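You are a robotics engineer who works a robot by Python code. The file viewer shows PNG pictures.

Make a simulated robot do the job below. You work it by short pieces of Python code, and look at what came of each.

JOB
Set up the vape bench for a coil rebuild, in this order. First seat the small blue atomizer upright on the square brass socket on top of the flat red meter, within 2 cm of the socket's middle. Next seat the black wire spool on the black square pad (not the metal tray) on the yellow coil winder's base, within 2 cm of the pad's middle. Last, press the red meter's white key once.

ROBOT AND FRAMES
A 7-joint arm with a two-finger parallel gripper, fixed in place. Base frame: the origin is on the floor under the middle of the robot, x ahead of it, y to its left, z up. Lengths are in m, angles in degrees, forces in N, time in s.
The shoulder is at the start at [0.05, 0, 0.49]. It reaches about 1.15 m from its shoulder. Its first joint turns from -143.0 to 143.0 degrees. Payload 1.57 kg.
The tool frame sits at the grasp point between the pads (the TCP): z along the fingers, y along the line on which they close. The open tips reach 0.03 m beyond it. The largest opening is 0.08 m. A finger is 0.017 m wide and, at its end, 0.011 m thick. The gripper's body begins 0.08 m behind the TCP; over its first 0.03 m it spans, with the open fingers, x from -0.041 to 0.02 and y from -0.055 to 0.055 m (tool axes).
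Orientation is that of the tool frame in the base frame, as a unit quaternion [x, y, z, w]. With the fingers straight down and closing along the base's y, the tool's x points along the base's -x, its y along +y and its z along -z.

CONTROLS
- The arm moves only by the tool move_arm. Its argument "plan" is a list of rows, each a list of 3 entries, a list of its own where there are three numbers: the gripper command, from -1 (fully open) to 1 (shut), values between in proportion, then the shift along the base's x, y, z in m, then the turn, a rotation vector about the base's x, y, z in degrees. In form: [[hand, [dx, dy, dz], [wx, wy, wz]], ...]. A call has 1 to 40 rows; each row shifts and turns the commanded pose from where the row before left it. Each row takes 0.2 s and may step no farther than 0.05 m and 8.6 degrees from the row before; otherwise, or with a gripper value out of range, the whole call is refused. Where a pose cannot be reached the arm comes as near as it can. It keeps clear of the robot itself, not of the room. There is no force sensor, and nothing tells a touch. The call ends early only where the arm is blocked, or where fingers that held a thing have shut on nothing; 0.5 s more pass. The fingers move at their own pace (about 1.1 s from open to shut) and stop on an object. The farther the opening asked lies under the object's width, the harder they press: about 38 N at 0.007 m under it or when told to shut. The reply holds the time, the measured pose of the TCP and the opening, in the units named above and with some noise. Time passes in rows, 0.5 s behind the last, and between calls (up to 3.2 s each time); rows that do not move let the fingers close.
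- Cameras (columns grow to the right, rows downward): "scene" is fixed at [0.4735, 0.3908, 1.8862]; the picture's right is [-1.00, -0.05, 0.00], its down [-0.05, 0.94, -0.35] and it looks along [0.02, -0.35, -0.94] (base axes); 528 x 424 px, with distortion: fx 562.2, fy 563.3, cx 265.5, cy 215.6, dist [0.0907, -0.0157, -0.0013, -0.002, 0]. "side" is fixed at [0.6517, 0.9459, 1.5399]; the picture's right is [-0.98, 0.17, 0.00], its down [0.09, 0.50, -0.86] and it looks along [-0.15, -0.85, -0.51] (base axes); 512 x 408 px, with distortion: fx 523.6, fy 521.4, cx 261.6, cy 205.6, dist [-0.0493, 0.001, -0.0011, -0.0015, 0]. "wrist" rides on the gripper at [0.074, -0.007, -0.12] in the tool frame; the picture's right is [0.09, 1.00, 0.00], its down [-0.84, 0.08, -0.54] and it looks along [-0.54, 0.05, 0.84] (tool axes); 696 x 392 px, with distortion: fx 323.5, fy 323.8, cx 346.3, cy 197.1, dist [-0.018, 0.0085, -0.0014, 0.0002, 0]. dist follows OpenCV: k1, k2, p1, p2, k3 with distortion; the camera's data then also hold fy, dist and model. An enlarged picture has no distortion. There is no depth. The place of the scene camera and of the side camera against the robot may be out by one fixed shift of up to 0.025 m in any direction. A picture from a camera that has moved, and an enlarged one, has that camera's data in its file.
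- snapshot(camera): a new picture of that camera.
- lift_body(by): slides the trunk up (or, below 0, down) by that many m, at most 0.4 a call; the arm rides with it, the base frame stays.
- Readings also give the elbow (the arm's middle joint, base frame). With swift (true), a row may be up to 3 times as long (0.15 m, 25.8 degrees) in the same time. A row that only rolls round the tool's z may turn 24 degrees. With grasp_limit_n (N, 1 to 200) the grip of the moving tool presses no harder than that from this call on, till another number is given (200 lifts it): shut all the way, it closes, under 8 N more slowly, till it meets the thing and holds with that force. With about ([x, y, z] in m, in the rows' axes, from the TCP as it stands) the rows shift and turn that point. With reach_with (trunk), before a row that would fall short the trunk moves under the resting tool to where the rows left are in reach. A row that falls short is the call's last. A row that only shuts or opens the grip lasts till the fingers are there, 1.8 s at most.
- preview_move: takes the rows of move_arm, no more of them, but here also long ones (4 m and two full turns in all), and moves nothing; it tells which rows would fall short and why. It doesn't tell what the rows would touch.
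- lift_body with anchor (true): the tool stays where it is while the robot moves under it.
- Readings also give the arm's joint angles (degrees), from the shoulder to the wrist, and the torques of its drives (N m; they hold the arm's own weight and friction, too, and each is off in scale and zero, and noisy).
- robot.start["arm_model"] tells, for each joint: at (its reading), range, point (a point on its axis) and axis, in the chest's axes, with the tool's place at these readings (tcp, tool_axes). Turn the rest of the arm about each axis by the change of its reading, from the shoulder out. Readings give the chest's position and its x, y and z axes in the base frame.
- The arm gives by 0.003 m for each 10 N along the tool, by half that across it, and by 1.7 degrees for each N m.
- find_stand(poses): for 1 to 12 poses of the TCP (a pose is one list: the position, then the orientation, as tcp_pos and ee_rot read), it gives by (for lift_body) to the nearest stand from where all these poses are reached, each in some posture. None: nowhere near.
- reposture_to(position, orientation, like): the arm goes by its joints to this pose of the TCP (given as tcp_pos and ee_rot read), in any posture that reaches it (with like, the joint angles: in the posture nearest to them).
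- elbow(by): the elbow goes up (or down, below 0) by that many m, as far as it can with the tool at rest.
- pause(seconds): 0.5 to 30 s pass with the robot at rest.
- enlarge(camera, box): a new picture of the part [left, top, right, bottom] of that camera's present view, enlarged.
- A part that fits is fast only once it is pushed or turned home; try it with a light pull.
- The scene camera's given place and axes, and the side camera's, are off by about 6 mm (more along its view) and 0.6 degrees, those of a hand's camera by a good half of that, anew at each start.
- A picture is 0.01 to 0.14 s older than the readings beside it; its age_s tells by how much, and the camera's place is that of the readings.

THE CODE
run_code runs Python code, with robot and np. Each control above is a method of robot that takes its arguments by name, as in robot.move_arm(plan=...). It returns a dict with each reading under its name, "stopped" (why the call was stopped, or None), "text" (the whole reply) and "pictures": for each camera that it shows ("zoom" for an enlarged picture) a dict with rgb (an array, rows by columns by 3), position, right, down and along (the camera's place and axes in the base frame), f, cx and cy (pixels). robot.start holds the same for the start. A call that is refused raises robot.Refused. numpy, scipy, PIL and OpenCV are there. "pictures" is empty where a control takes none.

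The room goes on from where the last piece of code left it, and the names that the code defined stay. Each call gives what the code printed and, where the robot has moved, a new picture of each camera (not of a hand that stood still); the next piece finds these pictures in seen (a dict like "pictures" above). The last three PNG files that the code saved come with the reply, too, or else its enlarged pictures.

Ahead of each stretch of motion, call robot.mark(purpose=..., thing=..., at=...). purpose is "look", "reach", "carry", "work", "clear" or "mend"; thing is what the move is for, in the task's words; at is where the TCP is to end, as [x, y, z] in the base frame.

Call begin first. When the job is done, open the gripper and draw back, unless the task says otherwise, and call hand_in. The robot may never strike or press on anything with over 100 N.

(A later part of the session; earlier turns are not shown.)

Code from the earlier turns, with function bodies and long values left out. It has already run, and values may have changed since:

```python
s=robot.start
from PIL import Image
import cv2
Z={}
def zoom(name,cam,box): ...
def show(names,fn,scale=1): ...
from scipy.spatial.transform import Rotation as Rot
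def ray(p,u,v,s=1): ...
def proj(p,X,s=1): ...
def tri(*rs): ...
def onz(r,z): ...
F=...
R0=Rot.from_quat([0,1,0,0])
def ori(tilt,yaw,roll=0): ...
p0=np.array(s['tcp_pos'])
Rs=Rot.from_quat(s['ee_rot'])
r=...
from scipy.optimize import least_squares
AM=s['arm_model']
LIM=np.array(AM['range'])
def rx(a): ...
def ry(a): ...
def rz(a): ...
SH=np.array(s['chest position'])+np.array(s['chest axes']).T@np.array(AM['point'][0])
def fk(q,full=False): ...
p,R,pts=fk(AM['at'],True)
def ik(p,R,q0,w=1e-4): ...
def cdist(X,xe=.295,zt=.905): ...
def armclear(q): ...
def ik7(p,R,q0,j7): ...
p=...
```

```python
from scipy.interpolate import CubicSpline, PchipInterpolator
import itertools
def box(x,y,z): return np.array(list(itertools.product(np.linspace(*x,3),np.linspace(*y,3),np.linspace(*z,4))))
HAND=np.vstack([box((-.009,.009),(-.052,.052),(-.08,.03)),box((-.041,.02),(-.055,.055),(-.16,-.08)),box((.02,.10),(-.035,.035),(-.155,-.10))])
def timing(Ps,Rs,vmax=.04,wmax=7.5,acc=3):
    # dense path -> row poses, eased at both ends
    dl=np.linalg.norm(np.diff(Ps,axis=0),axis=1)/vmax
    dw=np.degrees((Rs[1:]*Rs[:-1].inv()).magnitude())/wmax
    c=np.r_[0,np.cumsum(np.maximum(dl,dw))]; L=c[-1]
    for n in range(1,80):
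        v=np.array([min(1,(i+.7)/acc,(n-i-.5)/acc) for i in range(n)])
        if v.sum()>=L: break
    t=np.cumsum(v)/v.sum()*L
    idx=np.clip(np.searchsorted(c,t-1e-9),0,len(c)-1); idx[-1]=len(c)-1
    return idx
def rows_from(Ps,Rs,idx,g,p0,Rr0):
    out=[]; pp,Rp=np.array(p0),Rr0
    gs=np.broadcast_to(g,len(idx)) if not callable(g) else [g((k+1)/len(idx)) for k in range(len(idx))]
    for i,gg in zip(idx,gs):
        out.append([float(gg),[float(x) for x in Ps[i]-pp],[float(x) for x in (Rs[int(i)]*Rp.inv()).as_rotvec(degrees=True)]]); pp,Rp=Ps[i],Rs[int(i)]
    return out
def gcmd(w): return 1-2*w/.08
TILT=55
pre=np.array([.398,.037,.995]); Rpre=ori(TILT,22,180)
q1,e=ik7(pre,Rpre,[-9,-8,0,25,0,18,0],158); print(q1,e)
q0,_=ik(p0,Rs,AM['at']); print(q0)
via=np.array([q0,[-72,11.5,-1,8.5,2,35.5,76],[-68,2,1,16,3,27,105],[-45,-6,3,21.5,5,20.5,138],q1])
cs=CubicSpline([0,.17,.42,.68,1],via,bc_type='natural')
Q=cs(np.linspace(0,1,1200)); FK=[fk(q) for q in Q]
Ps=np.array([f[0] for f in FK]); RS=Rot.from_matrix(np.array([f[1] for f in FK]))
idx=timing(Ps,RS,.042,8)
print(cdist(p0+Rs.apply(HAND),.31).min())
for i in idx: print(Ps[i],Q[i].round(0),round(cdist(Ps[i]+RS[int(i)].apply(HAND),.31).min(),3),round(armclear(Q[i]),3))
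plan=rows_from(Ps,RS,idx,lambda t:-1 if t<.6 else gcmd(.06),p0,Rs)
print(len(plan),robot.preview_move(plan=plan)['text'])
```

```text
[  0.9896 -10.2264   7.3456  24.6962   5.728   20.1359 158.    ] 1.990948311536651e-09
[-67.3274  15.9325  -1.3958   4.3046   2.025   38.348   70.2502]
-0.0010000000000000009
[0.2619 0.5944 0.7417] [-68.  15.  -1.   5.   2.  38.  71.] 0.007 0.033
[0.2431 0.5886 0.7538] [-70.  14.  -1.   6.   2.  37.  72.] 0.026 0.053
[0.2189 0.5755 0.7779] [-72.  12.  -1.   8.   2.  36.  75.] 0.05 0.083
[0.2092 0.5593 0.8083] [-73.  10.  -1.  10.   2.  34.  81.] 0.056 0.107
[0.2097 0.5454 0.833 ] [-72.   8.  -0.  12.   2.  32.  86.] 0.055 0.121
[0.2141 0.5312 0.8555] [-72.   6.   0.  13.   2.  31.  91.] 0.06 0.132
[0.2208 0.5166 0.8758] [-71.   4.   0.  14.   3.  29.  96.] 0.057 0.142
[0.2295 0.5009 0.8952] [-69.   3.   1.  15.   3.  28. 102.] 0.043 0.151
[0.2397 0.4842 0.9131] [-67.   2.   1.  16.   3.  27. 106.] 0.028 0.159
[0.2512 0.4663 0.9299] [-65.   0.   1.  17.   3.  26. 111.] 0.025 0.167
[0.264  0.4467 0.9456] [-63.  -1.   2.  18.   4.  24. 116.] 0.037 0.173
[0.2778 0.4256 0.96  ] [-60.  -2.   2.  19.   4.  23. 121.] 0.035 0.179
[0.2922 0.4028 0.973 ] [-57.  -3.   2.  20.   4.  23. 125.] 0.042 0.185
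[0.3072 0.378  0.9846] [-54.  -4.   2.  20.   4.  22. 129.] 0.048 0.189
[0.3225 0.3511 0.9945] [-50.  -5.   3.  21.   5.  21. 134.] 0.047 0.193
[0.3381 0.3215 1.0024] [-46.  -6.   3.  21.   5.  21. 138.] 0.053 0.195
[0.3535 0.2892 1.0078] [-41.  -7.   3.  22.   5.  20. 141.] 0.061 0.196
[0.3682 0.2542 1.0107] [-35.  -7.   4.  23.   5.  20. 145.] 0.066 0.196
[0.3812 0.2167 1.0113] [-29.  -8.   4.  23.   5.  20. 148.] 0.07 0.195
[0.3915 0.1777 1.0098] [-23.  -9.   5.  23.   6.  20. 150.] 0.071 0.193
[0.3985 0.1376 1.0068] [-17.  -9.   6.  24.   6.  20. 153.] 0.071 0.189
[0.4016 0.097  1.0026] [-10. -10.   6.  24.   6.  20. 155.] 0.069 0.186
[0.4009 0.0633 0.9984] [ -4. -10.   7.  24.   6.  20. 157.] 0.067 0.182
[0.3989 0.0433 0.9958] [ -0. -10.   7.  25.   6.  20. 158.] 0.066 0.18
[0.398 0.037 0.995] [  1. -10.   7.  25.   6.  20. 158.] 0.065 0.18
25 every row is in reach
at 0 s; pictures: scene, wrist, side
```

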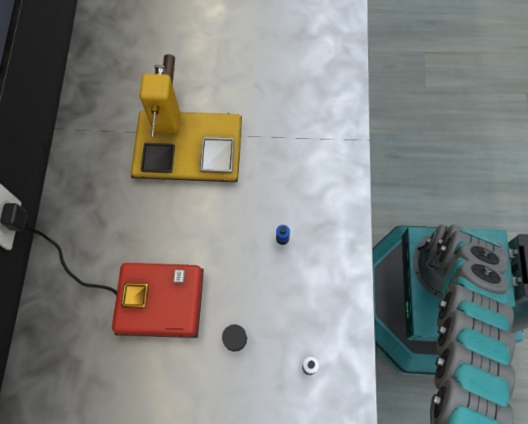

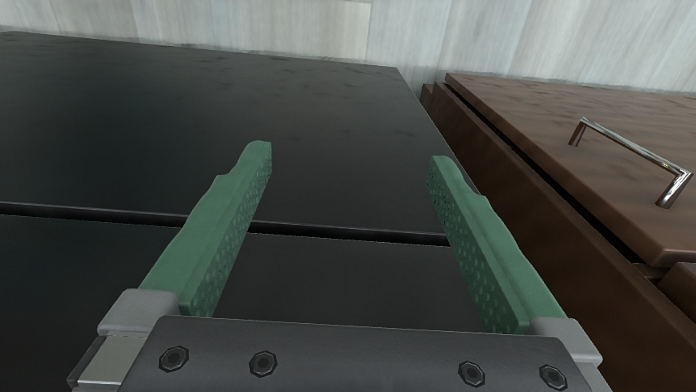

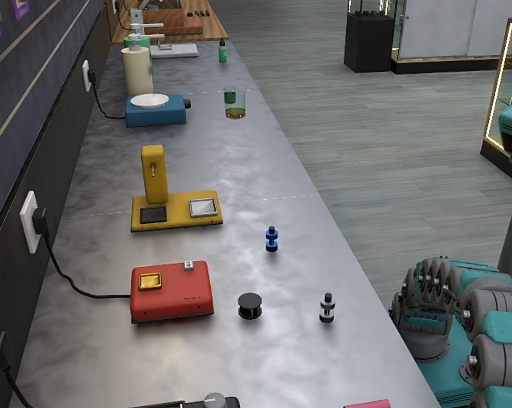

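```python
pre=np.array([.405,.042,1.005]); Rpre=ori(TILT,20,180)
q1,e=ik7(pre,Rpre,[-9,-8,0,25,0,18,0],162); print(q1,e)
via=np.array([q0,[-72,11.5,-1,8.5,2,35,75],[-71,2,0,15,3,26,102],[-48,-5.5,2,19.5,4,21,138],q1])
cs=CubicSpline([0,.16,.42,.68,1],via,bc_type='natural')
Q=cs(np.linspace(0,1,1200)); FK=[fk(q) for q in Q]
Ps=np.array([f[0] for f in FK]); RS=Rot.from_matrix(np.array([f[1] for f in FK]))
idx=timing(Ps,RS,.045,8.2)
for i in idx: print(Ps[i],Q[i].round(0),round(cdist(Ps[i]+RS[int(i)].apply(HAND),.31).min(),3),round(armclear(Q[i]),3))
plan=rows_from(Ps,RS,idx,-1,p0,Rs)
print(len(plan),robot.preview_move(plan=plan)['text'])
```

```text
[ -1.5458  -9.8439   5.8964  24.0504   4.8406  20.2185 162.    ] 2.6797886648967453e-10
[0.2618 0.5943 0.7428] [-68.  15.  -1.   5.   2.  38.  71.] 0.007 0.034
[0.2428 0.5883 0.7574] [-70.  14.  -1.   6.   2.  37.  72.] 0.027 0.054
[0.2177 0.5785 0.7857] [-72.  12.  -1.   8.   2.  35.  75.] 0.053 0.089
[0.202  0.5695 0.8224] [-73.   9.  -1.  10.   2.  33.  80.] 0.067 0.122
[0.1963 0.5607 0.855 ] [-74.   7.  -1.  12.   2.  31.  85.] 0.082 0.146
[0.1962 0.5499 0.8859] [-73.   5.  -0.  13.   3.  29.  90.] 0.089 0.166
[0.2005 0.5371 0.9141] [-73.   4.  -0.  14.   3.  28.  95.] 0.08 0.182
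[0.2086 0.5218 0.9401] [-72.   2.  -0.  15.   3.  26. 100.] 0.077 0.195
[0.2198 0.5045 0.9629] [-70.   1.   0.  15.   3.  25. 105.] 0.081 0.205
[0.2336 0.4848 0.9833] [-68.  -0.   0.  16.   3.  24. 110.] 0.083 0.213
[0.2491 0.4632 1.0011] [-65.  -1.   1.  17.   3.  24. 115.] 0.086 0.22
[0.2659 0.4395 1.0167] [-62.  -2.   1.  17.   4.  23. 120.] 0.09 0.226
[0.2833 0.4138 1.0297] [-59.  -3.   1.  18.   4.  22. 125.] 0.09 0.231
[0.3008 0.3866 1.04  ] [-56.  -4.   1.  19.   4.  22. 130.] 0.092 0.234
[0.3188 0.3568 1.0479] [-51.  -5.   2.  19.   4.  21. 135.] 0.096 0.236
[0.336  0.3259 1.0526] [-47.  -6.   2.  20.   4.  21. 139.] 0.102 0.236
[0.3532 0.292  1.0542] [-42.  -6.   2.  20.   4.  21. 143.] 0.106 0.234
[0.3693 0.2559 1.0526] [-37.  -7.   3.  21.   4.  20. 147.] 0.108 0.231
[0.3834 0.2184 1.0482] [-31.  -8.   3.  21.   4.  20. 150.] 0.106 0.226
[0.3947 0.1797 1.0413] [-25.  -8.   4.  22.   4.  20. 153.] 0.102 0.219
[0.4027 0.1401 1.0324] [-18.  -9.   4.  23.   5.  20. 156.] 0.096 0.212
[0.4068 0.1003 1.022 ] [-12.  -9.   5.  23.   5.  20. 158.] 0.089 0.203
[0.407  0.0673 1.0126] [ -6. -10.   6.  24.   5.  20. 160.] 0.081 0.195
[0.4056 0.0477 1.0067] [ -3. -10.   6.  24.   5.  20. 162.] 0.077 0.191
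[0.405 0.042 1.005] [ -2. -10.   6.  24.   5.  20. 162.] 0.075 0.189
25 every row is in reach
at 0 s; pictures: scene, wrist, side
```

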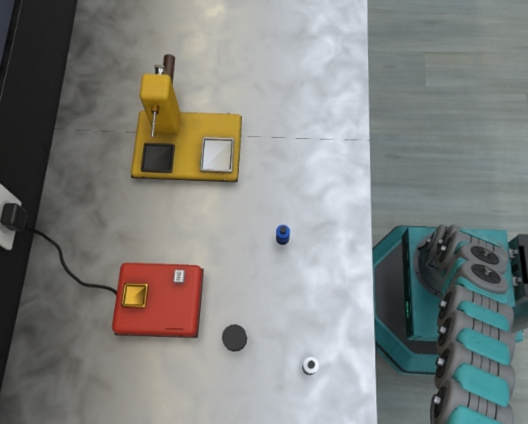

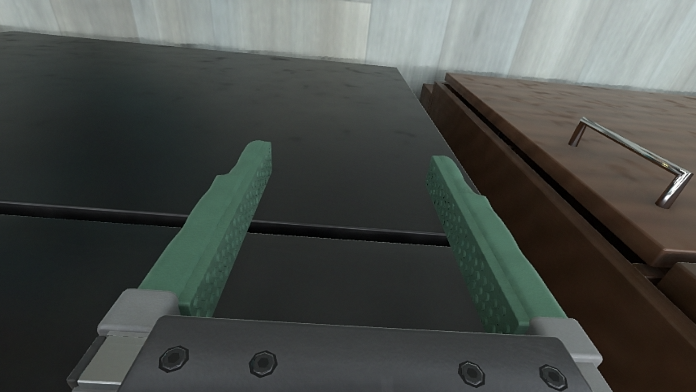

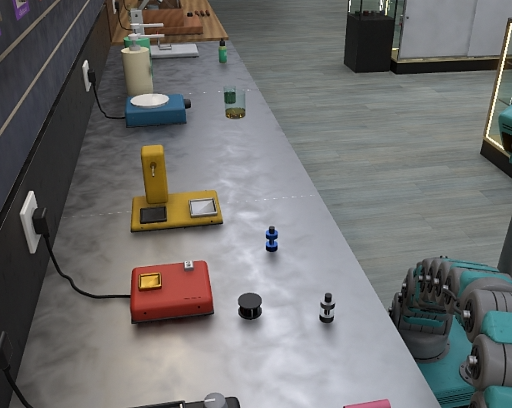

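```python
robot.mark(purpose='reach',thing='small blue atomizer',at=[float(x) for x in pre])
r=robot.move_arm(plan=plan); print(r['text'])
cur=(pre.copy(),Rpre); r1=r
```

```text
clock: 6.0
tcp_pos: [0.4061, 0.0419, 1.0061]
ee_rot: [0.874, 0.155, 0.453, -0.079]
grip_width: 0.08
joint angles: [4.6, -9.5, 4.2, 23.9, 13.9, 20.7, 155.1]
joint torques: [-0.29, -1.57, 0.09, -5.07, 0.79, -0.59, -0.03]
elbow: [-0.0213, -0.0294, 1.0914]
joints allow a turn about the tool's z of: [20.0, -360.0]
trunk travel left (down, up): [-0.21, 0.0]
chest position: [-0.0001, 0.0002, 0.5744]
chest axes: [[1.0, 0.0, 0.0007], [0.0, 1.0, -0.0008], [-0.0007, 0.0008, 1.0]]
at 6 s; pictures: scene, wrist, side
```

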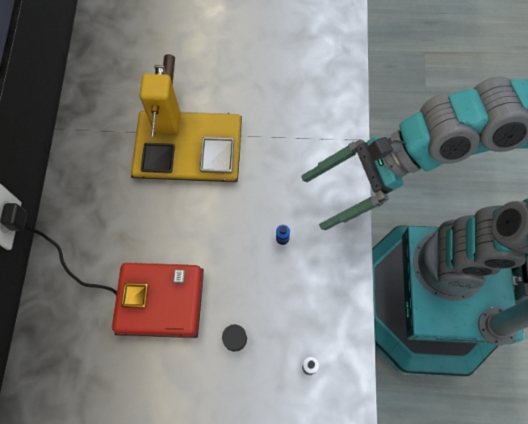

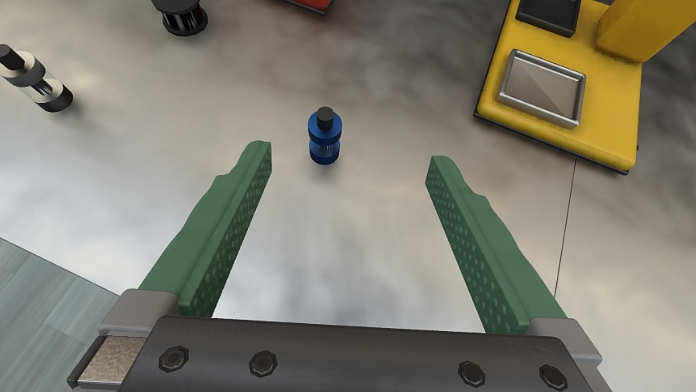

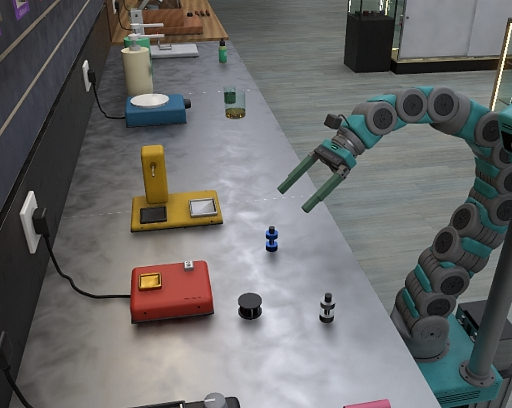

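```python
W1=seen['wrist']; Z['w1']=W1
zoom('sc_f1','scene',[285,150,395,238]); zoom('sd_f1','side',[268,152,352,219])
show(['sc_f1'],'a.png',2);show(['sd_f1'],'b.png',2)
zoom('w1_f','wrist',[230,85,470,220]); show(['w1_f'],'c.png',2)
```

```text
at 6 s; pictures: a.png, b.png, c.png
```

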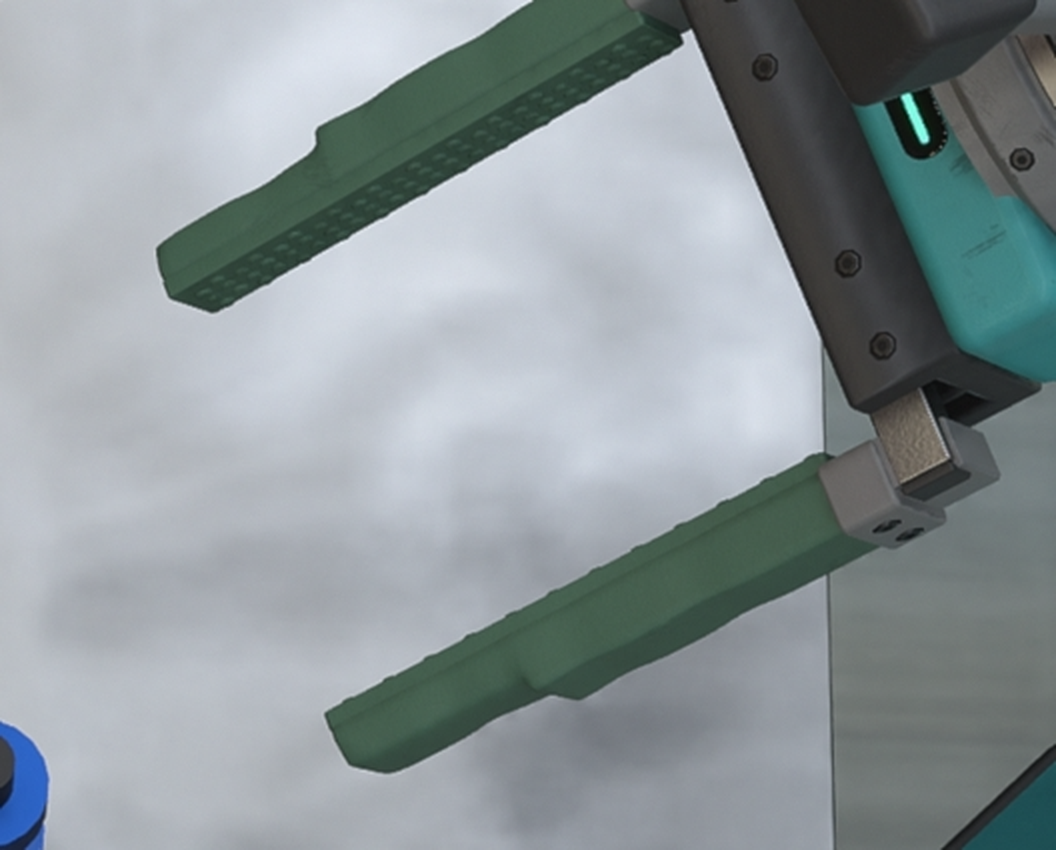

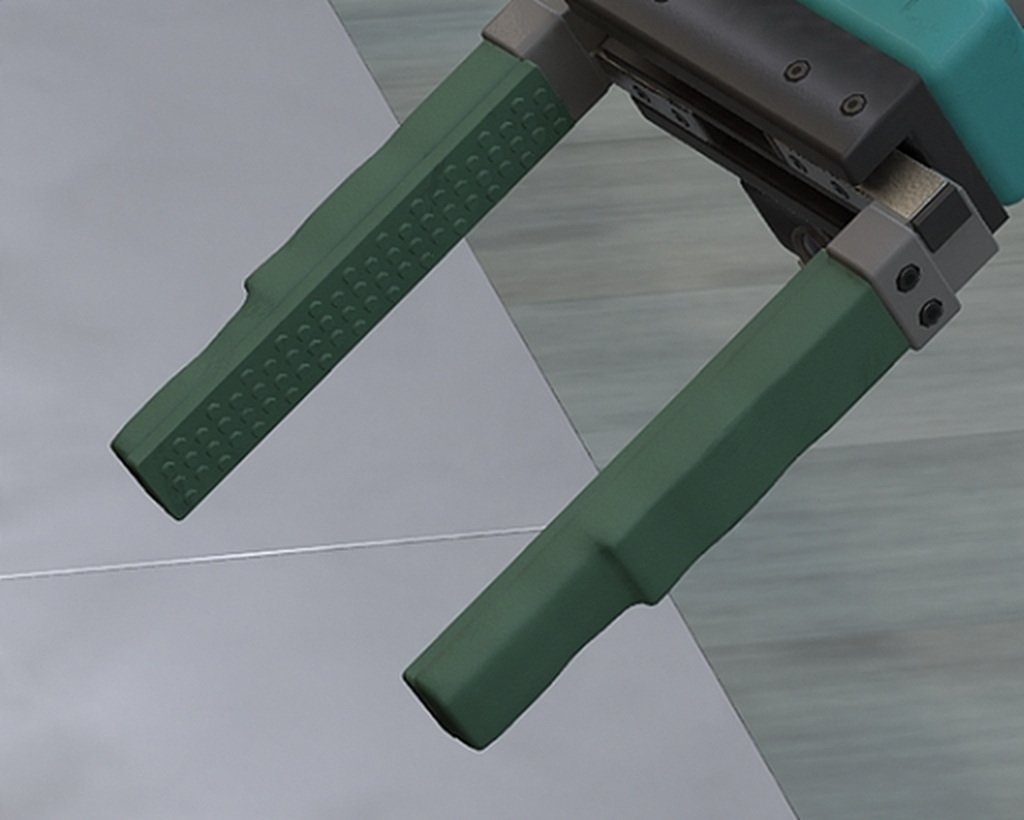

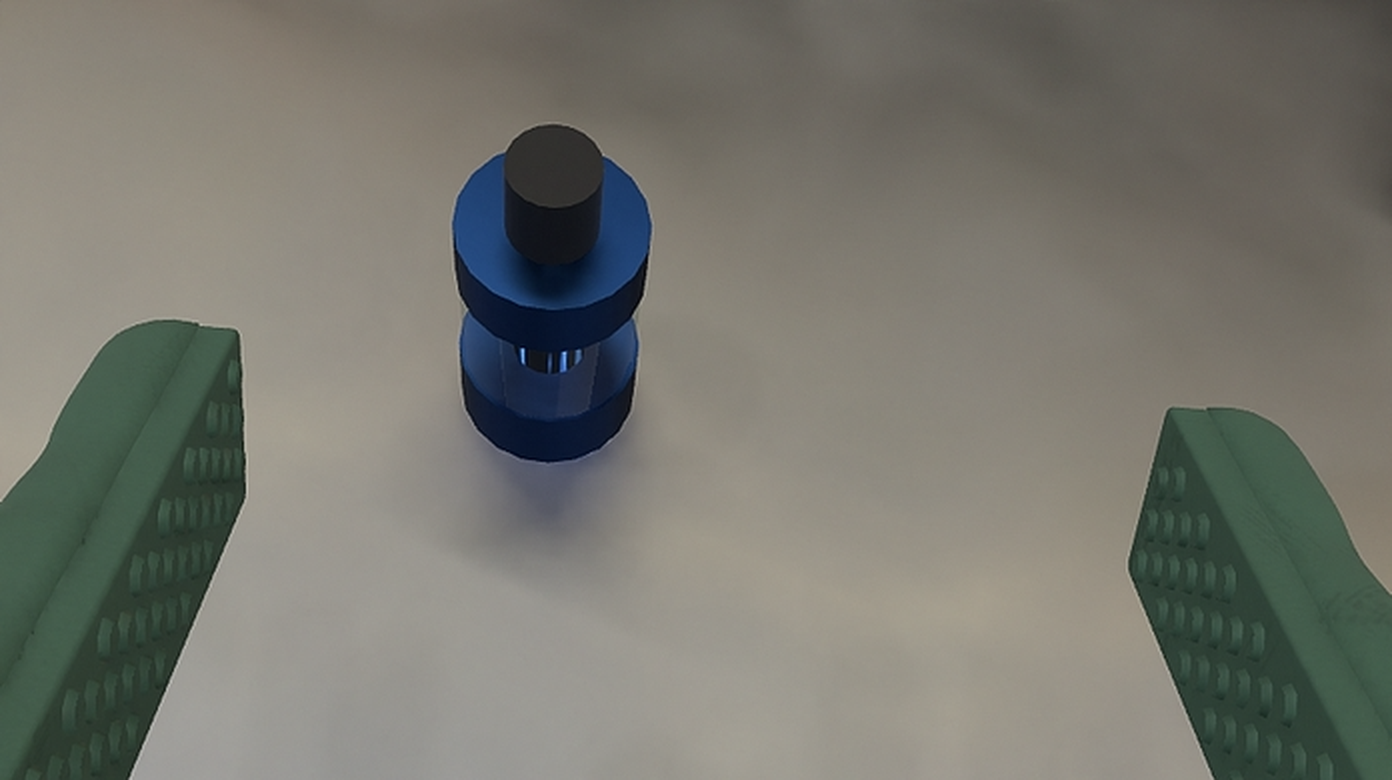

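```python
zoom('w1_wi','wrist',[376,0,696,180]); show(['w1_wi'],'a.png',2)
zoom('w1_l','wrist',[0,0,348,196]); show(['w1_l'],'b.png',2)
zoom('sc_wh','scene',[278,339,344,392]); zoom('sd_wh','side',[295,282,359,333]); show(['sc_wh','sd_wh'],'c.png',1)
```

```text
at 6 s; pictures: a.png, b.png, c.png
```

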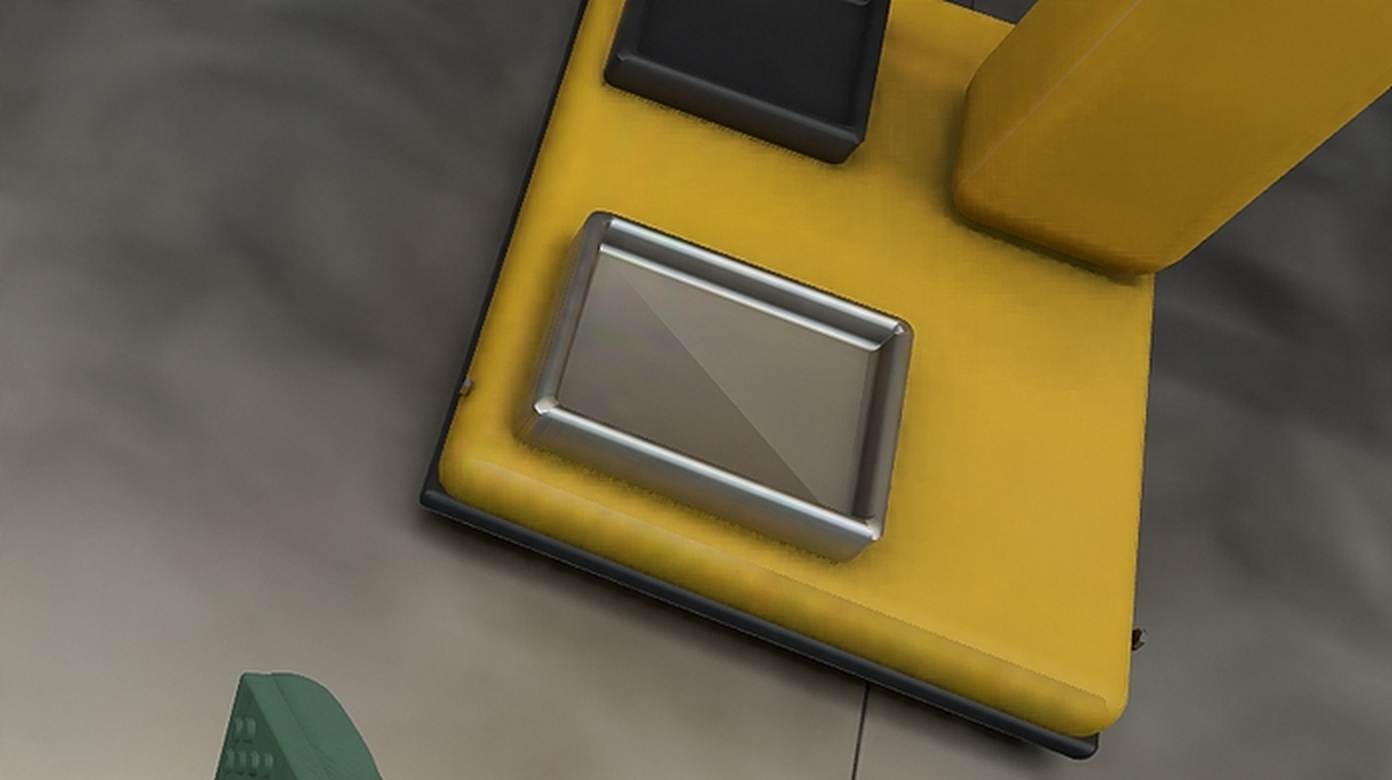

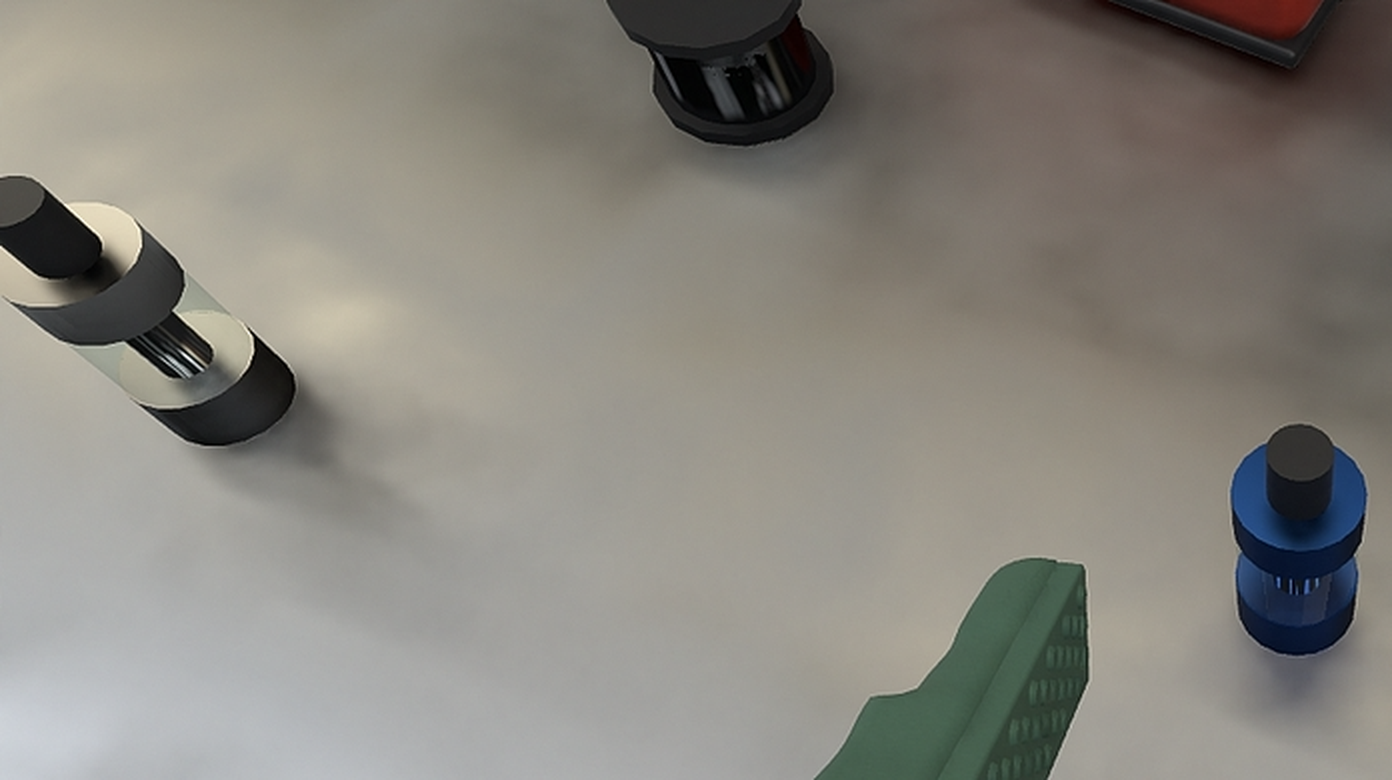

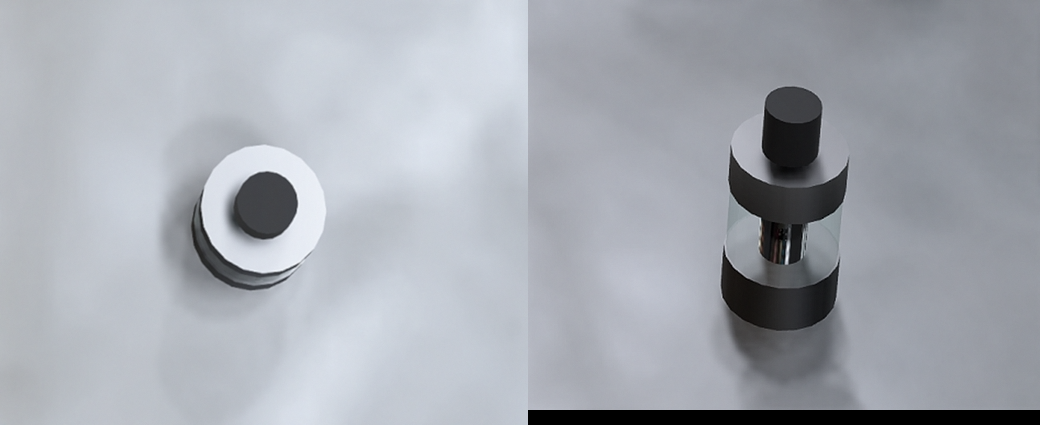

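```python
print({k:v for k,v in W1.items() if k!='rgb'})
def Rcam(p): 
    M=np.array([p['right'],p['down'],p['along']]).T; u,_,vt=np.linalg.svd(M); return u@vt
# tool pose from the wrist camera's data (finer than ee_rot)
w0=s['pictures']['wrist']
Rt0=np.array(s['chest axes']).T@np.array(AM['tool_axes']).T
Rtc=Rt0.T@Rcam(w0); ptc=Rt0.T@(w0['position']-p0); print(Rtc,ptc)
def toolpose(w):
    R=Rcam(w)@Rtc.T; return np.array(w['position'])-R@ptc,R
print(toolpose(W1)[0],(Rot.from_matrix(toolpose(W1)[1])*Rpre.inv()).as_rotvec(degrees=True))
POSE={1:toolpose(W1)}
OBS=[]  # (point, picture, u, v, scale, pose id, sigma px)
def ob(pt,pic,u,v,sc=2,pose=None,sg=2.): OBS.append((pt,pic,u,v,sc,pose,sg))
for k,(n,a,b) in F.items():
    sg=5 if k in('col_top','at_bot','me_bl','me_br','wi_bl','wi_br') else 2
    ob(k,'sc_'+n,*a,sg=sg); ob(k,'sd_'+n,*b,sg=sg)
ob('wh_top','sc_wh',267,203,1,sg=1); ob('wh_top','sd_wh',793-528,104,1,sg=1); ob('wh_top','w1_l',12,202,pose=1,sg=3)
ob('wh_sh','sc_wh',263.5,209,1,sg=1); ob('wh_sh','sd_wh',789.5-528,148,1,sg=1); ob('wh_sh','w1_l',69,254,pose=1,sg=3)
ob('at_top','w1_f',554,166,pose=1); ob('at_sh','w1_f',552,226,pose=1); ob('at_bot','w1_f',549,385,pose=1,sg=4)
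for k,uv in dict(tr_bl=(603,219),tr_tl=(901,327),tr_br=(545,403),tr_tr=(872,527),pad_br=(622,58),pad_tr=(854,133),wi_s2=(466,386)).items(): ob(k,'w1_wi',*uv,pose=1,sg=3)
TP={'Rt':([.0085,.04,.03],.0004),'Rb':([-.0085,.04,.03],.0004),'Lt':([.0085,-.04,.03],.0004),'Lb':([-.0085,-.04,.03],.0004),
    's1':([.02,-.033,-.088],.01),'s2':([.02,-.018,-.088],.01),'s3':([.02,.018,-.088],.01)}
for k,uv in dict(Rt=(168,296),Rb=(213,313),Lt=(325,712),s1=(882,345),s2=(848,263),s3=(765,67)).items(): ob(k,'sc_f1',*uv,pose=1)
for k,uv in dict(Rt=(137,465),Rb=(181,521),Lt=(403,675),s1=(852,104),s2=(796,70)).items(): ob(k,'sd_f1',*uv,pose=1)
for k,uv in dict(Rt=(1168,408),Rb=(1128,568),Lt=(239,330),Lb=(246,495)).items(): ob(k,'w1_f',*uv,pose=1)
for k,uv in dict(s1=(174,359),s2=(263,364),s3=(471,374)).items(): ob(k,'w1',*uv,sc=1,pose=1,sg=1.5)
def camof(pic): return 0 if pic.startswith('sc') else 1 if pic.startswith('sd') else 2
def corr(pic,C):
    p=dict(Z[pic]); i=camof(pic); c=C[6*i:6*i+6]; R=Rcam(p)
    p['position']=np.array(p['position'])+R@c[:3]+(C[18:21] if i<2 else 0)
    R2=R@Rot.from_rotvec(c[3:]).as_matrix(); p['right'],p['down'],p['along']=R2.T
    return p
EXTRA=[]
def bundle(verbose=True):
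    global C,PT
    names=sorted({o[0] for o in OBS}); ni={n:i for i,n in enumerate(names)}
    X0=[]
    for n in names:
        if n in TP: X0.append(TP[n][0])
        else:
            rs=[ray(Z[o[1]],o[2],o[3],o[4]) for o in OBS if o[0]==n]; X0.append(tri(*rs)[0])
    pics=sorted({o[1] for o in OBS}); by={p:[o for o in OBS if o[1]==p] for p in pics}
    sig=np.r_[[.004,.004,.007],[np.radians(.45)]*3,[.004,.004,.007],[np.radians(.45)]*3,[.002,.002,.004],[np.radians(.25)]*3,[.013]*3]
    def f(x,rep=False):
        C=x[:21]; X=x[21:].reshape(-1,3); res=[C/sig]
        for p in pics:
            cp=corr(p,C); os_=by[p]
            W=np.array([POSE[o[5]][0]+POSE[o[5]][1]@X[ni[o[0]]] if o[0] in TP else X[ni[o[0]]] for o in os_])
            uv=proj(cp,W); scs=np.array([o[4] for o in os_])[:,None]
            e=((uv+.5)*scs-.5-np.array([o[2:4] for o in os_]))/np.array([o[6] for o in os_])[:,None]
            if rep:
                for o,ee in zip(os_,e):
                    if np.abs(ee).max()>2: print('  big',o[:2],ee)
            res.append(e.ravel())
        for n in TP:
            if n in ni: res.append((X[ni[n]]-TP[n][0])/TP[n][1])
        g=lambda n:X[ni[n]]
        for a,b,sg in [('me_s1','me_s2',.0004),('wi_s1','wi_s2',.0005),('me_bl','wi_br',.001),('me_br','wi_bl',.001),('at_bot','sp_botv',.0007),('line_l','line_r',.0004)]+EXTRA: res.append([(g(a)[2]-g(b)[2])/sg])
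        return np.concatenate(res)
    r=least_squares(f,np.r_[np.zeros(21),np.ravel(X0)],x_scale=.01,loss='soft_l1',f_scale=2)
    f(r.x,True); C=r.x[:21]; PT=dict(zip(names,r.x[21:].reshape(-1,3)))
    sd_=np.sqrt(np.diag(np.linalg.inv(r.jac.T@r.jac)))[21:].reshape(-1,3)
    print('cost',r.cost,len(r.fun)-len(r.x)); print((C/sig).round(1),C[18:])
    if verbose:
        for n,e in zip(names,sd_): print(n,PT[n],e)
bundle()
```

```text
{'position': array([0.3517, 0.0283, 1.1357]), 'right': array([ 0.3943, -0.9157,  0.0775]), 'down': array([-0.8409, -0.3935, -0.3717]), 'along': array([ 0.3709,  0.0814, -0.9251]), 'f': 323.5, 'cx': 346.3, 'cy': 197.1, 'fy': 323.8, 'dist': array([-0.018 ,  0.0085, -0.0014,  0.0002,  0.    ]), 'model': 'radial', 'age_s': 0.103}
[[ 0.0943 -0.8363 -0.5401]
 [ 0.9956  0.0817  0.0473]
 [ 0.0046 -0.5422  0.8403]] [ 0.0724 -0.0062 -0.1204]
[0.4074 0.0415 1.0072] [-0.2109  0.0645 -0.0398]
cost 17.146767219659637 99
[-0.9  0.4  0.2 -0.5 -0.9  1.5  0.6 -0.1  0.8  0.8  0.5 -0.1 -0.7 -1.2  0.2  1.2 -1.   0.3  0.5  0.3 -1.7] [ 0.0069  0.0045 -0.0227]
Lb [-0.0082 -0.0402  0.0301] [0.0003 0.0003 0.0004]
Lt [ 0.008  -0.0402  0.0297] [0.0003 0.0003 0.0003]
Rb [-0.0081  0.0403  0.0302] [0.0003 0.0003 0.0003]
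Rt [0.0083 0.0402 0.0299] [0.0003 0.0003 0.0003]
at_bot [0.4779 0.0854 0.9014] [0.0006 0.0006 0.0009]
at_sh [0.4778 0.0853 0.9407] [0.0004 0.0004 0.0005]
at_top [0.4779 0.0853 0.9527] [0.0004 0.0004 0.0005]
col_top [ 0.7025 -0.1273  1.0462] [0.0018 0.0027 0.0023]
key [0.6479 0.1732 0.9484] [0.0012 0.001  0.001 ]
line_l [0.6626 0.2588 0.94  ] [0.0014 0.0013 0.0011]
line_r [0.6333 0.2586 0.94  ] [0.0013 0.0013 0.001 ]
man_root [ 0.7028 -0.0897  1.0246] [0.0015 0.0015 0.0013]
man_tip [ 0.7031 -0.0435  1.0229] [0.0014 0.0014 0.0013]
me_bl [0.7514 0.2677 0.9067] [0.0019 0.0017 0.0017]
me_br [0.6135 0.2667 0.9059] [0.0014 0.0015 0.0016]
me_s1 [0.727  0.2675 0.9257] [0.0017 0.0015 0.0012]
me_s2 [0.638  0.2671 0.9257] [0.0013 0.0013 0.0011]
pad_bl [ 0.7387 -0.026   0.9281] [0.0016 0.0014 0.0014]
pad_br [ 0.6857 -0.0265  0.9273] [0.0014 0.0011 0.0011]
pad_tl [ 0.7394 -0.0788  0.9274] [0.0017 0.0016 0.0015]
pad_tr [ 0.6861 -0.0785  0.9278] [0.0014 0.0012 0.0011]
s1 [ 0.0193 -0.0322 -0.0877] [0.0006 0.0005 0.0006]
s2 [ 0.0194 -0.0173 -0.0877] [0.0006 0.0005 0.0006]
s3 [ 0.0197  0.0188 -0.0875] [0.0019 0.001  0.0011]
so_bl [0.734  0.2254 0.9486] [0.0017 0.0014 0.0012]
so_br [0.6991 0.2254 0.9482] [0.0015 0.0013 0.0012]
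so_tl [0.7346 0.1904 0.9477] [0.0016 0.0013 0.0012]
so_tr [0.6991 0.1904 0.9477] [0.0015 0.0012 0.0011]
sp_botv [0.5531 0.2864 0.9013] [0.0011 0.0013 0.0009]
sp_top [0.5513 0.2657 0.9264] [0.001  0.0012 0.0009]
tr_bl [ 0.6313 -0.0311  0.9295] [0.0011 0.0009 0.001 ]
tr_br [ 0.5768 -0.0305  0.93  ] [0.0009 0.0008 0.0009]
tr_tl [ 0.6314 -0.0943  0.9298] [0.0012 0.0011 0.001 ]
tr_tr [ 0.577  -0.0947  0.93  ] [0.001  0.0011 0.001 ]
wh_sh [0.426  0.3058 0.9411] [0.0009 0.0013 0.0009]
wh_top [0.4261 0.3057 0.9528] [0.0009 0.0013 0.0008]
wi_bl [ 0.7619 -0.0185  0.9059] [0.002  0.0022 0.0017]
wi_br [ 0.5648 -0.019   0.9068] [0.0013 0.002  0.0017]
wi_s1 [ 0.7373 -0.0179  0.9155] [0.0016 0.0013 0.001 ]
wi_s2 [ 0.5895 -0.0186  0.9156] [0.0009 0.0008 0.0009]
at 6 s; pictures: none, as the robot has not moved
```

```python
from scipy.spatial.transform import Slerp
from scipy.interpolate import BSpline
def path(ctrl,R1,g,vmax=.035,wmax=7,rs=(0,1),acc=3,start=None):
    pc,Rc=cur if start is None else start
    c=np.array([pc]+list(ctrl),float); k=min(3,len(c)-1)
    t=np.r_[[0]*k,np.linspace(0,1,len(c)-k+1),[1]*k]
    Ps=BSpline(t,c,k)(np.linspace(0,1,1500))
    a=np.r_[0,np.cumsum(np.linalg.norm(np.diff(Ps,axis=0),axis=1))]; a/=a[-1]
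    u=np.clip((a-rs[0])/(rs[1]-rs[0]),0,1); u=u*u*(3-2*u)
    RS=Slerp([0,1],Rot.concatenate([Rc,R1]))(u)
    idx=timing(Ps,RS,vmax,wmax,acc)
    return rows_from(Ps,RS,idx,g,pc,Rc),[(Ps[i],RS[int(i)]) for i in idx]
def check(poses,q=None,show=True):
    q=np.array(r['joint angles']) if q is None else q
    for p,R in poses:
        q,e=ik(p,R,q)
        if show: print(p,q.round(0),round(e,4),'arm',round(armclear(q),3),'low',round((p+R.apply(HAND))[:,2].min(),3))
    return q
def go(plan,poses,**kw):
    global r,cur
    r=robot.move_arm(plan=plan,**kw); cur=(poses[-1][0].copy(),poses[-1][1]); print(r['text']); print('err',np.array(r['tcp_pos'])-cur[0]); return r
Rg=ori(TILT,23,180); zg=Rg.as_matrix()[:,2]
AT=np.array([.4779,.0853,.9012]); g_at=AT+[0,0,.030]-.012*zg-np.array([.001,0,.001])
pl,ps=path([g_at-.05*zg+[0,0,.008],g_at-.025*zg,g_at],Rg,lambda t:gcmd(.08-.03*min(1,t*1.3)),vmax=.022)
check(ps)
robot.mark(purpose='reach',thing='small blue atomizer',at=[float(x) for x in g_at])
go(pl+[[1,[0,0,0],[0,0,0]]],ps,grasp_limit_n=15)
```

```text
[0.4075 0.0443 1.0019] [  4. -10.   4.  24.  14.  20. 155.] 0.0 arm 0.186 low 0.977
[0.4136 0.0496 0.9944] [  4. -10.   4.  25.  15.  20. 155.] 0.0 arm 0.178 low 0.97
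[0.4235 0.0575 0.9824] [  2.  -9.   3.  25.  15.  19. 155.] 0.0 arm 0.166 low 0.958
[0.4351 0.0653 0.9689] [  1.  -9.   3.  26.  16.  18. 154.] 0.0 arm 0.153 low 0.944
[0.4474 0.0722 0.9555] [  0.  -9.   3.  26.  16.  16. 153.] 0.0 arm 0.139 low 0.931
[0.4584 0.0774 0.9449] [ -1.  -8.   3.  27.  17.  16. 152.] 0.0 arm 0.129 low 0.92
[0.4654 0.0804 0.939 ] [ -1.  -8.   3.  27.  17.  15. 152.] 0.0 arm 0.123 low 0.914
[0.4679 0.0815 0.9371] [ -2.  -8.   3.  27.  17.  15. 152.] 0.0 arm 0.121 low 0.913
clock: 10.0
tcp_pos: [0.468, 0.0805, 0.9381]
ee_rot: [0.87, 0.175, 0.452, -0.091]
grip_width: 0.024
joint angles: [-1.3, -7.8, 3.0, 26.9, 17.2, 15.0, 152.0]
joint torques: [-0.63, -1.79, 0.27, -2.77, 0.55, 0.34, -0.01]
elbow: [0.0389, -0.0226, 1.0841]
joints allow a turn about the tool's z of: [30.0, -360.0]
trunk travel left (down, up): [-0.21, 0.0]
chest position: [0.0001, 0.0002, 0.5744]
chest axes: [[1.0, 0.0, 0.0004], [0.0, 1.0, -0.001], [-0.0004, 0.001, 1.0]]
err [ 0.0001 -0.001   0.001 ]
at 10 s; pictures: scene, wrist, side
```

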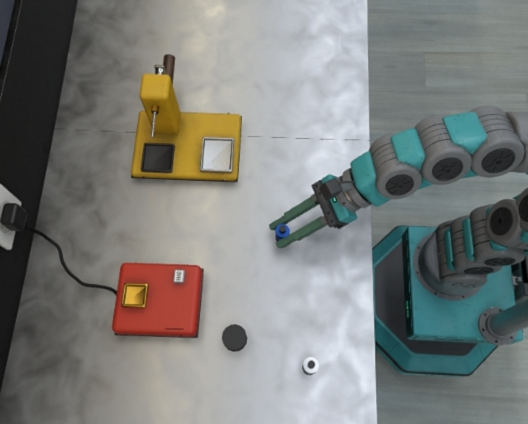

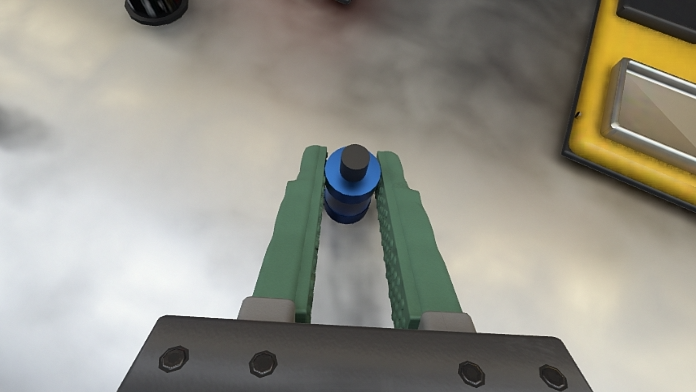

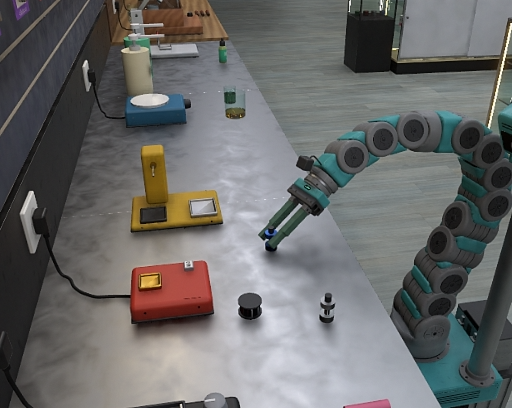

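```python
W2=seen['wrist']; Z['w2']=W2; POSE[2]=toolpose(W2); print(POSE[2][0])
def circle(c,rad,n=60,R=np.eye(3)): a=np.linspace(0,2*np.pi,n); return np.array(c)+(np.c_[np.cos(a),np.sin(a),0*a]*rad)@R.T
def overlay(name,curves,fn,sc=2):
    im=np.array(Image.fromarray(Z[name]['rgb'].astype(np.uint8)).resize((Z[name]['rgb'].shape[1]*sc,Z[name]['rgb'].shape[0]*sc),Image.LANCZOS)); cp=corr(name,C)
    for cu in curves:
        for u,v in proj(cp,cu,sc): cv2.circle(im,(int(round(u)),int(round(v))),1,(255,0,255),-1)
    Image.fromarray(im).save(fn)
def atom(b,R=np.eye(3)): return [circle(b,.012,R=R),circle(b+R[:,2]*.0395,.012,R=R),circle(b+R[:,2]*.0515,.0057,30,R=R)]
zoom('sc_at2','scene',[250,208,316,261]); zoom('sd_at2','side',[240,213,304,264]); zoom('w2_f','wrist',[250,125,450,238])
overlay('sc_at2',atom(AT),'a.png');overlay('sd_at2',atom(AT),'b.png');overlay('w2_f',atom(AT),'c.png')
print(toolpose(Z['w2_f'])[0])
```

```text
[0.4688 0.0806 0.9391]
[0.4688 0.0806 0.9391]
at 10 s; pictures: a.png, b.png, c.png
```

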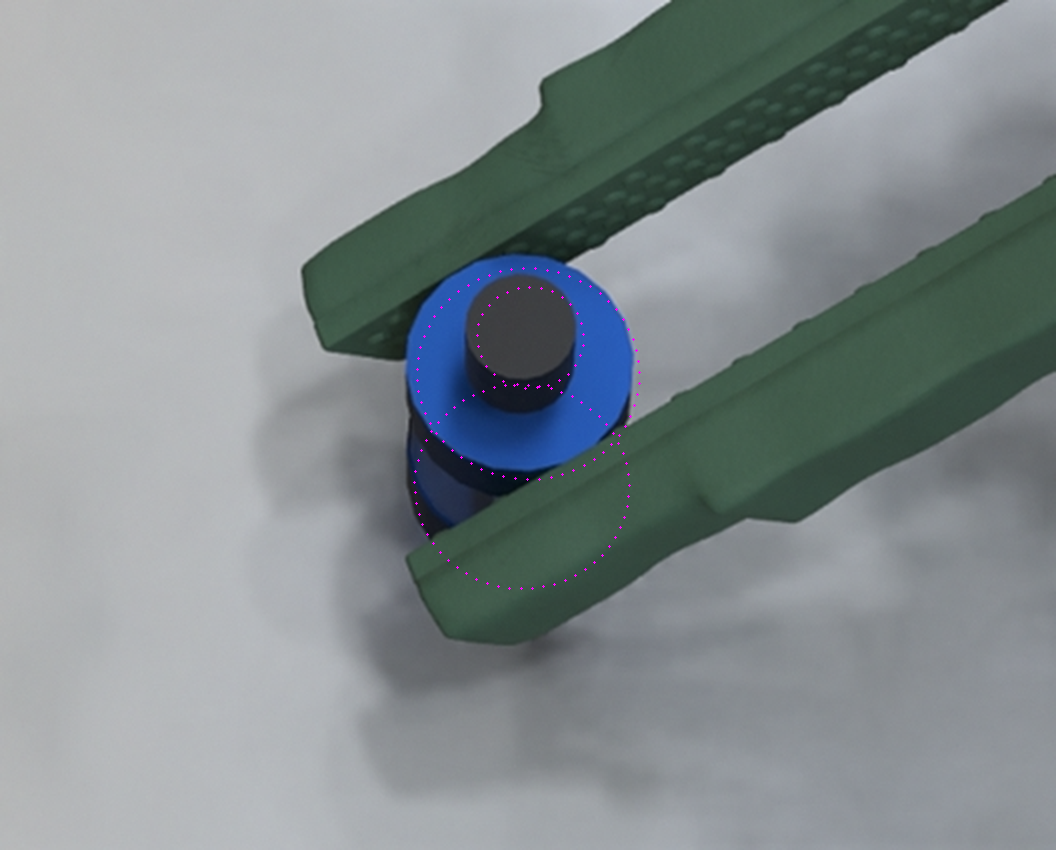

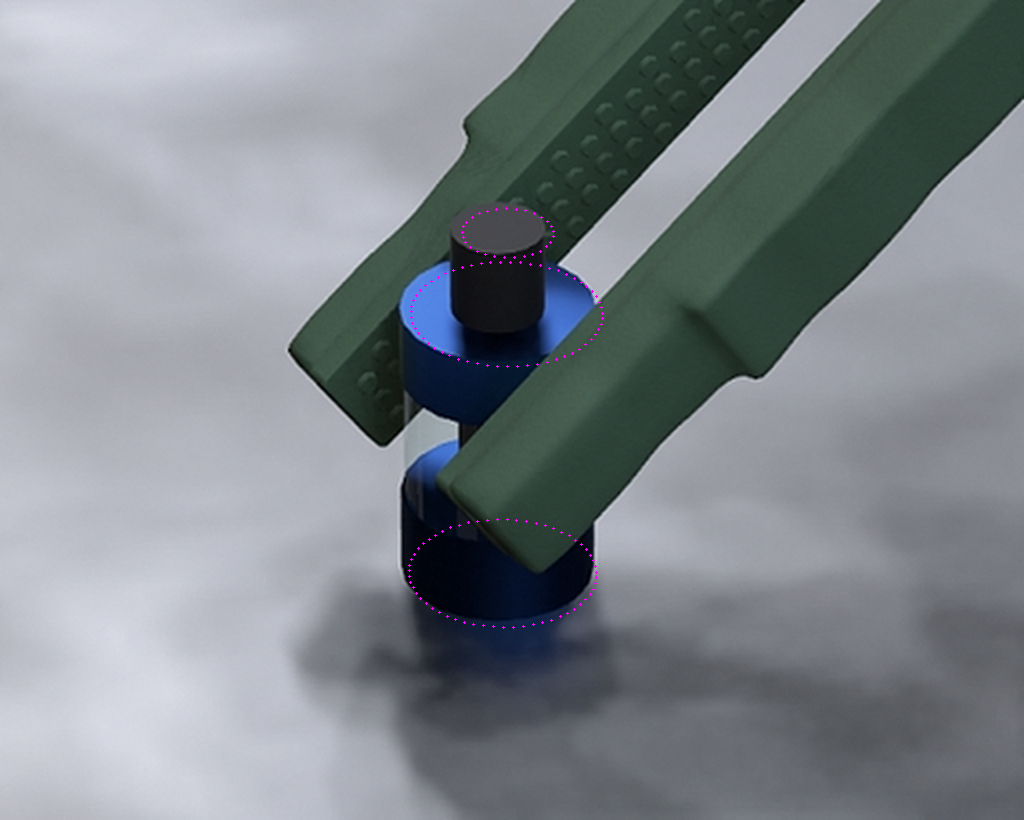

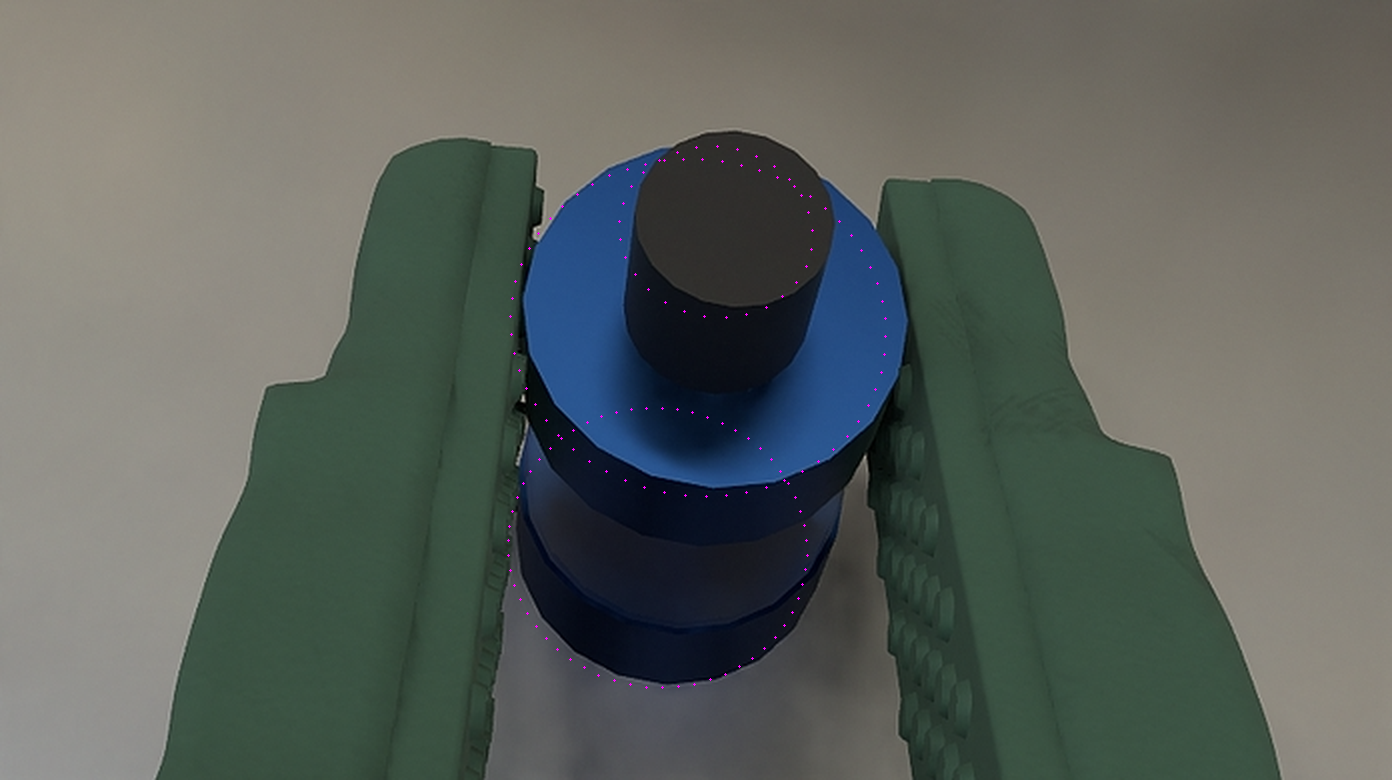

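```python
AT2=np.array([.4787,.0843,.9012]); b_t=POSE[2][1].T@(AT2-POSE[2][0]); Ro_t=POSE[2][1].T; print(b_t)
SO=np.mean([PT[k] for k in('so_bl','so_br','so_tl','so_tr')],0); print(SO)
Rso=ori(TILT,29,180)
h_so=np.array([SO[0],SO[1],.959])-Rso.apply(b_t)-np.array([.001,0,.001])
c0=cur[0]
pl,ps=path([c0+[0,0,.05],c0+[.05,.025,.095],h_so+[-.06,-.03,.035],h_so+[-.008,-.004,.018],h_so],Rso,1,vmax=.032)
check(ps)
print(robot.preview_move(plan=pl)['text'])
```

```text
[-0.0249  0.0003  0.0304]
[0.7167 0.2079 0.9481]
[0.468  0.0815 0.9441] [ -1.  -8.   3.  27.  17.  15. 152.] 0.0 arm 0.128 low 0.92
[0.47   0.0825 0.9605] [ -2.  -7.   3.  26.  17.  16. 153.] 0.0 arm 0.144 low 0.936
[0.4787 0.0869 0.9848] [ -2.  -7.   2.  24.  17.  18. 155.] 0.0 arm 0.169 low 0.96
[0.4969 0.0961 1.0055] [ -3.  -5.   1.  22.  17.  19. 156.] 0.0 arm 0.189 low 0.981
[0.5202 0.108  1.0183] [ -4.  -4.   1.  20.  18.  20. 157.] 0.0 arm 0.202 low 0.994
[0.5455 0.1209 1.0255] [ -5.  -2.   1.  18.  18.  20. 158.] 0.0 arm 0.209 low 1.001
[0.5712 0.1341 1.0289] [ -6.  -1.   0.  17.  19.  21. 159.] 0.0 arm 0.213 low 1.004
[0.5972 0.1476 1.0297] [ -6.   1.  -0.  16.  19.  21. 159.] 0.0 arm 0.214 low 1.005
[0.6231 0.1609 1.0284] [ -7.   3.  -0.  14.  19.  21. 160.] 0.0 arm 0.201 low 1.004
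[0.6491 0.1741 1.0252] [ -7.   4.  -1.  13.  19.  22. 160.] 0.0 arm 0.175 low 1.001
[0.6745 0.1871 1.0192] [ -8.   6.  -1.  11.  20.  22. 161.] 0.0 arm 0.149 low 0.995
[0.6944 0.1971 1.0097] [ -8.   7.  -1.  10.  20.  22. 161.] 0.0 arm 0.13 low 0.985
[0.704  0.2019 1.    ] [ -8.   7.  -1.  10.  20.  21. 161.] 0.0 arm 0.123 low 0.975
[0.7063 0.203  0.9959] [ -8.   7.  -1.  11.  20.  21. 161.] 0.0 arm 0.123 low 0.971
every row is in reach
at 10 s; pictures: scene, wrist, side
```

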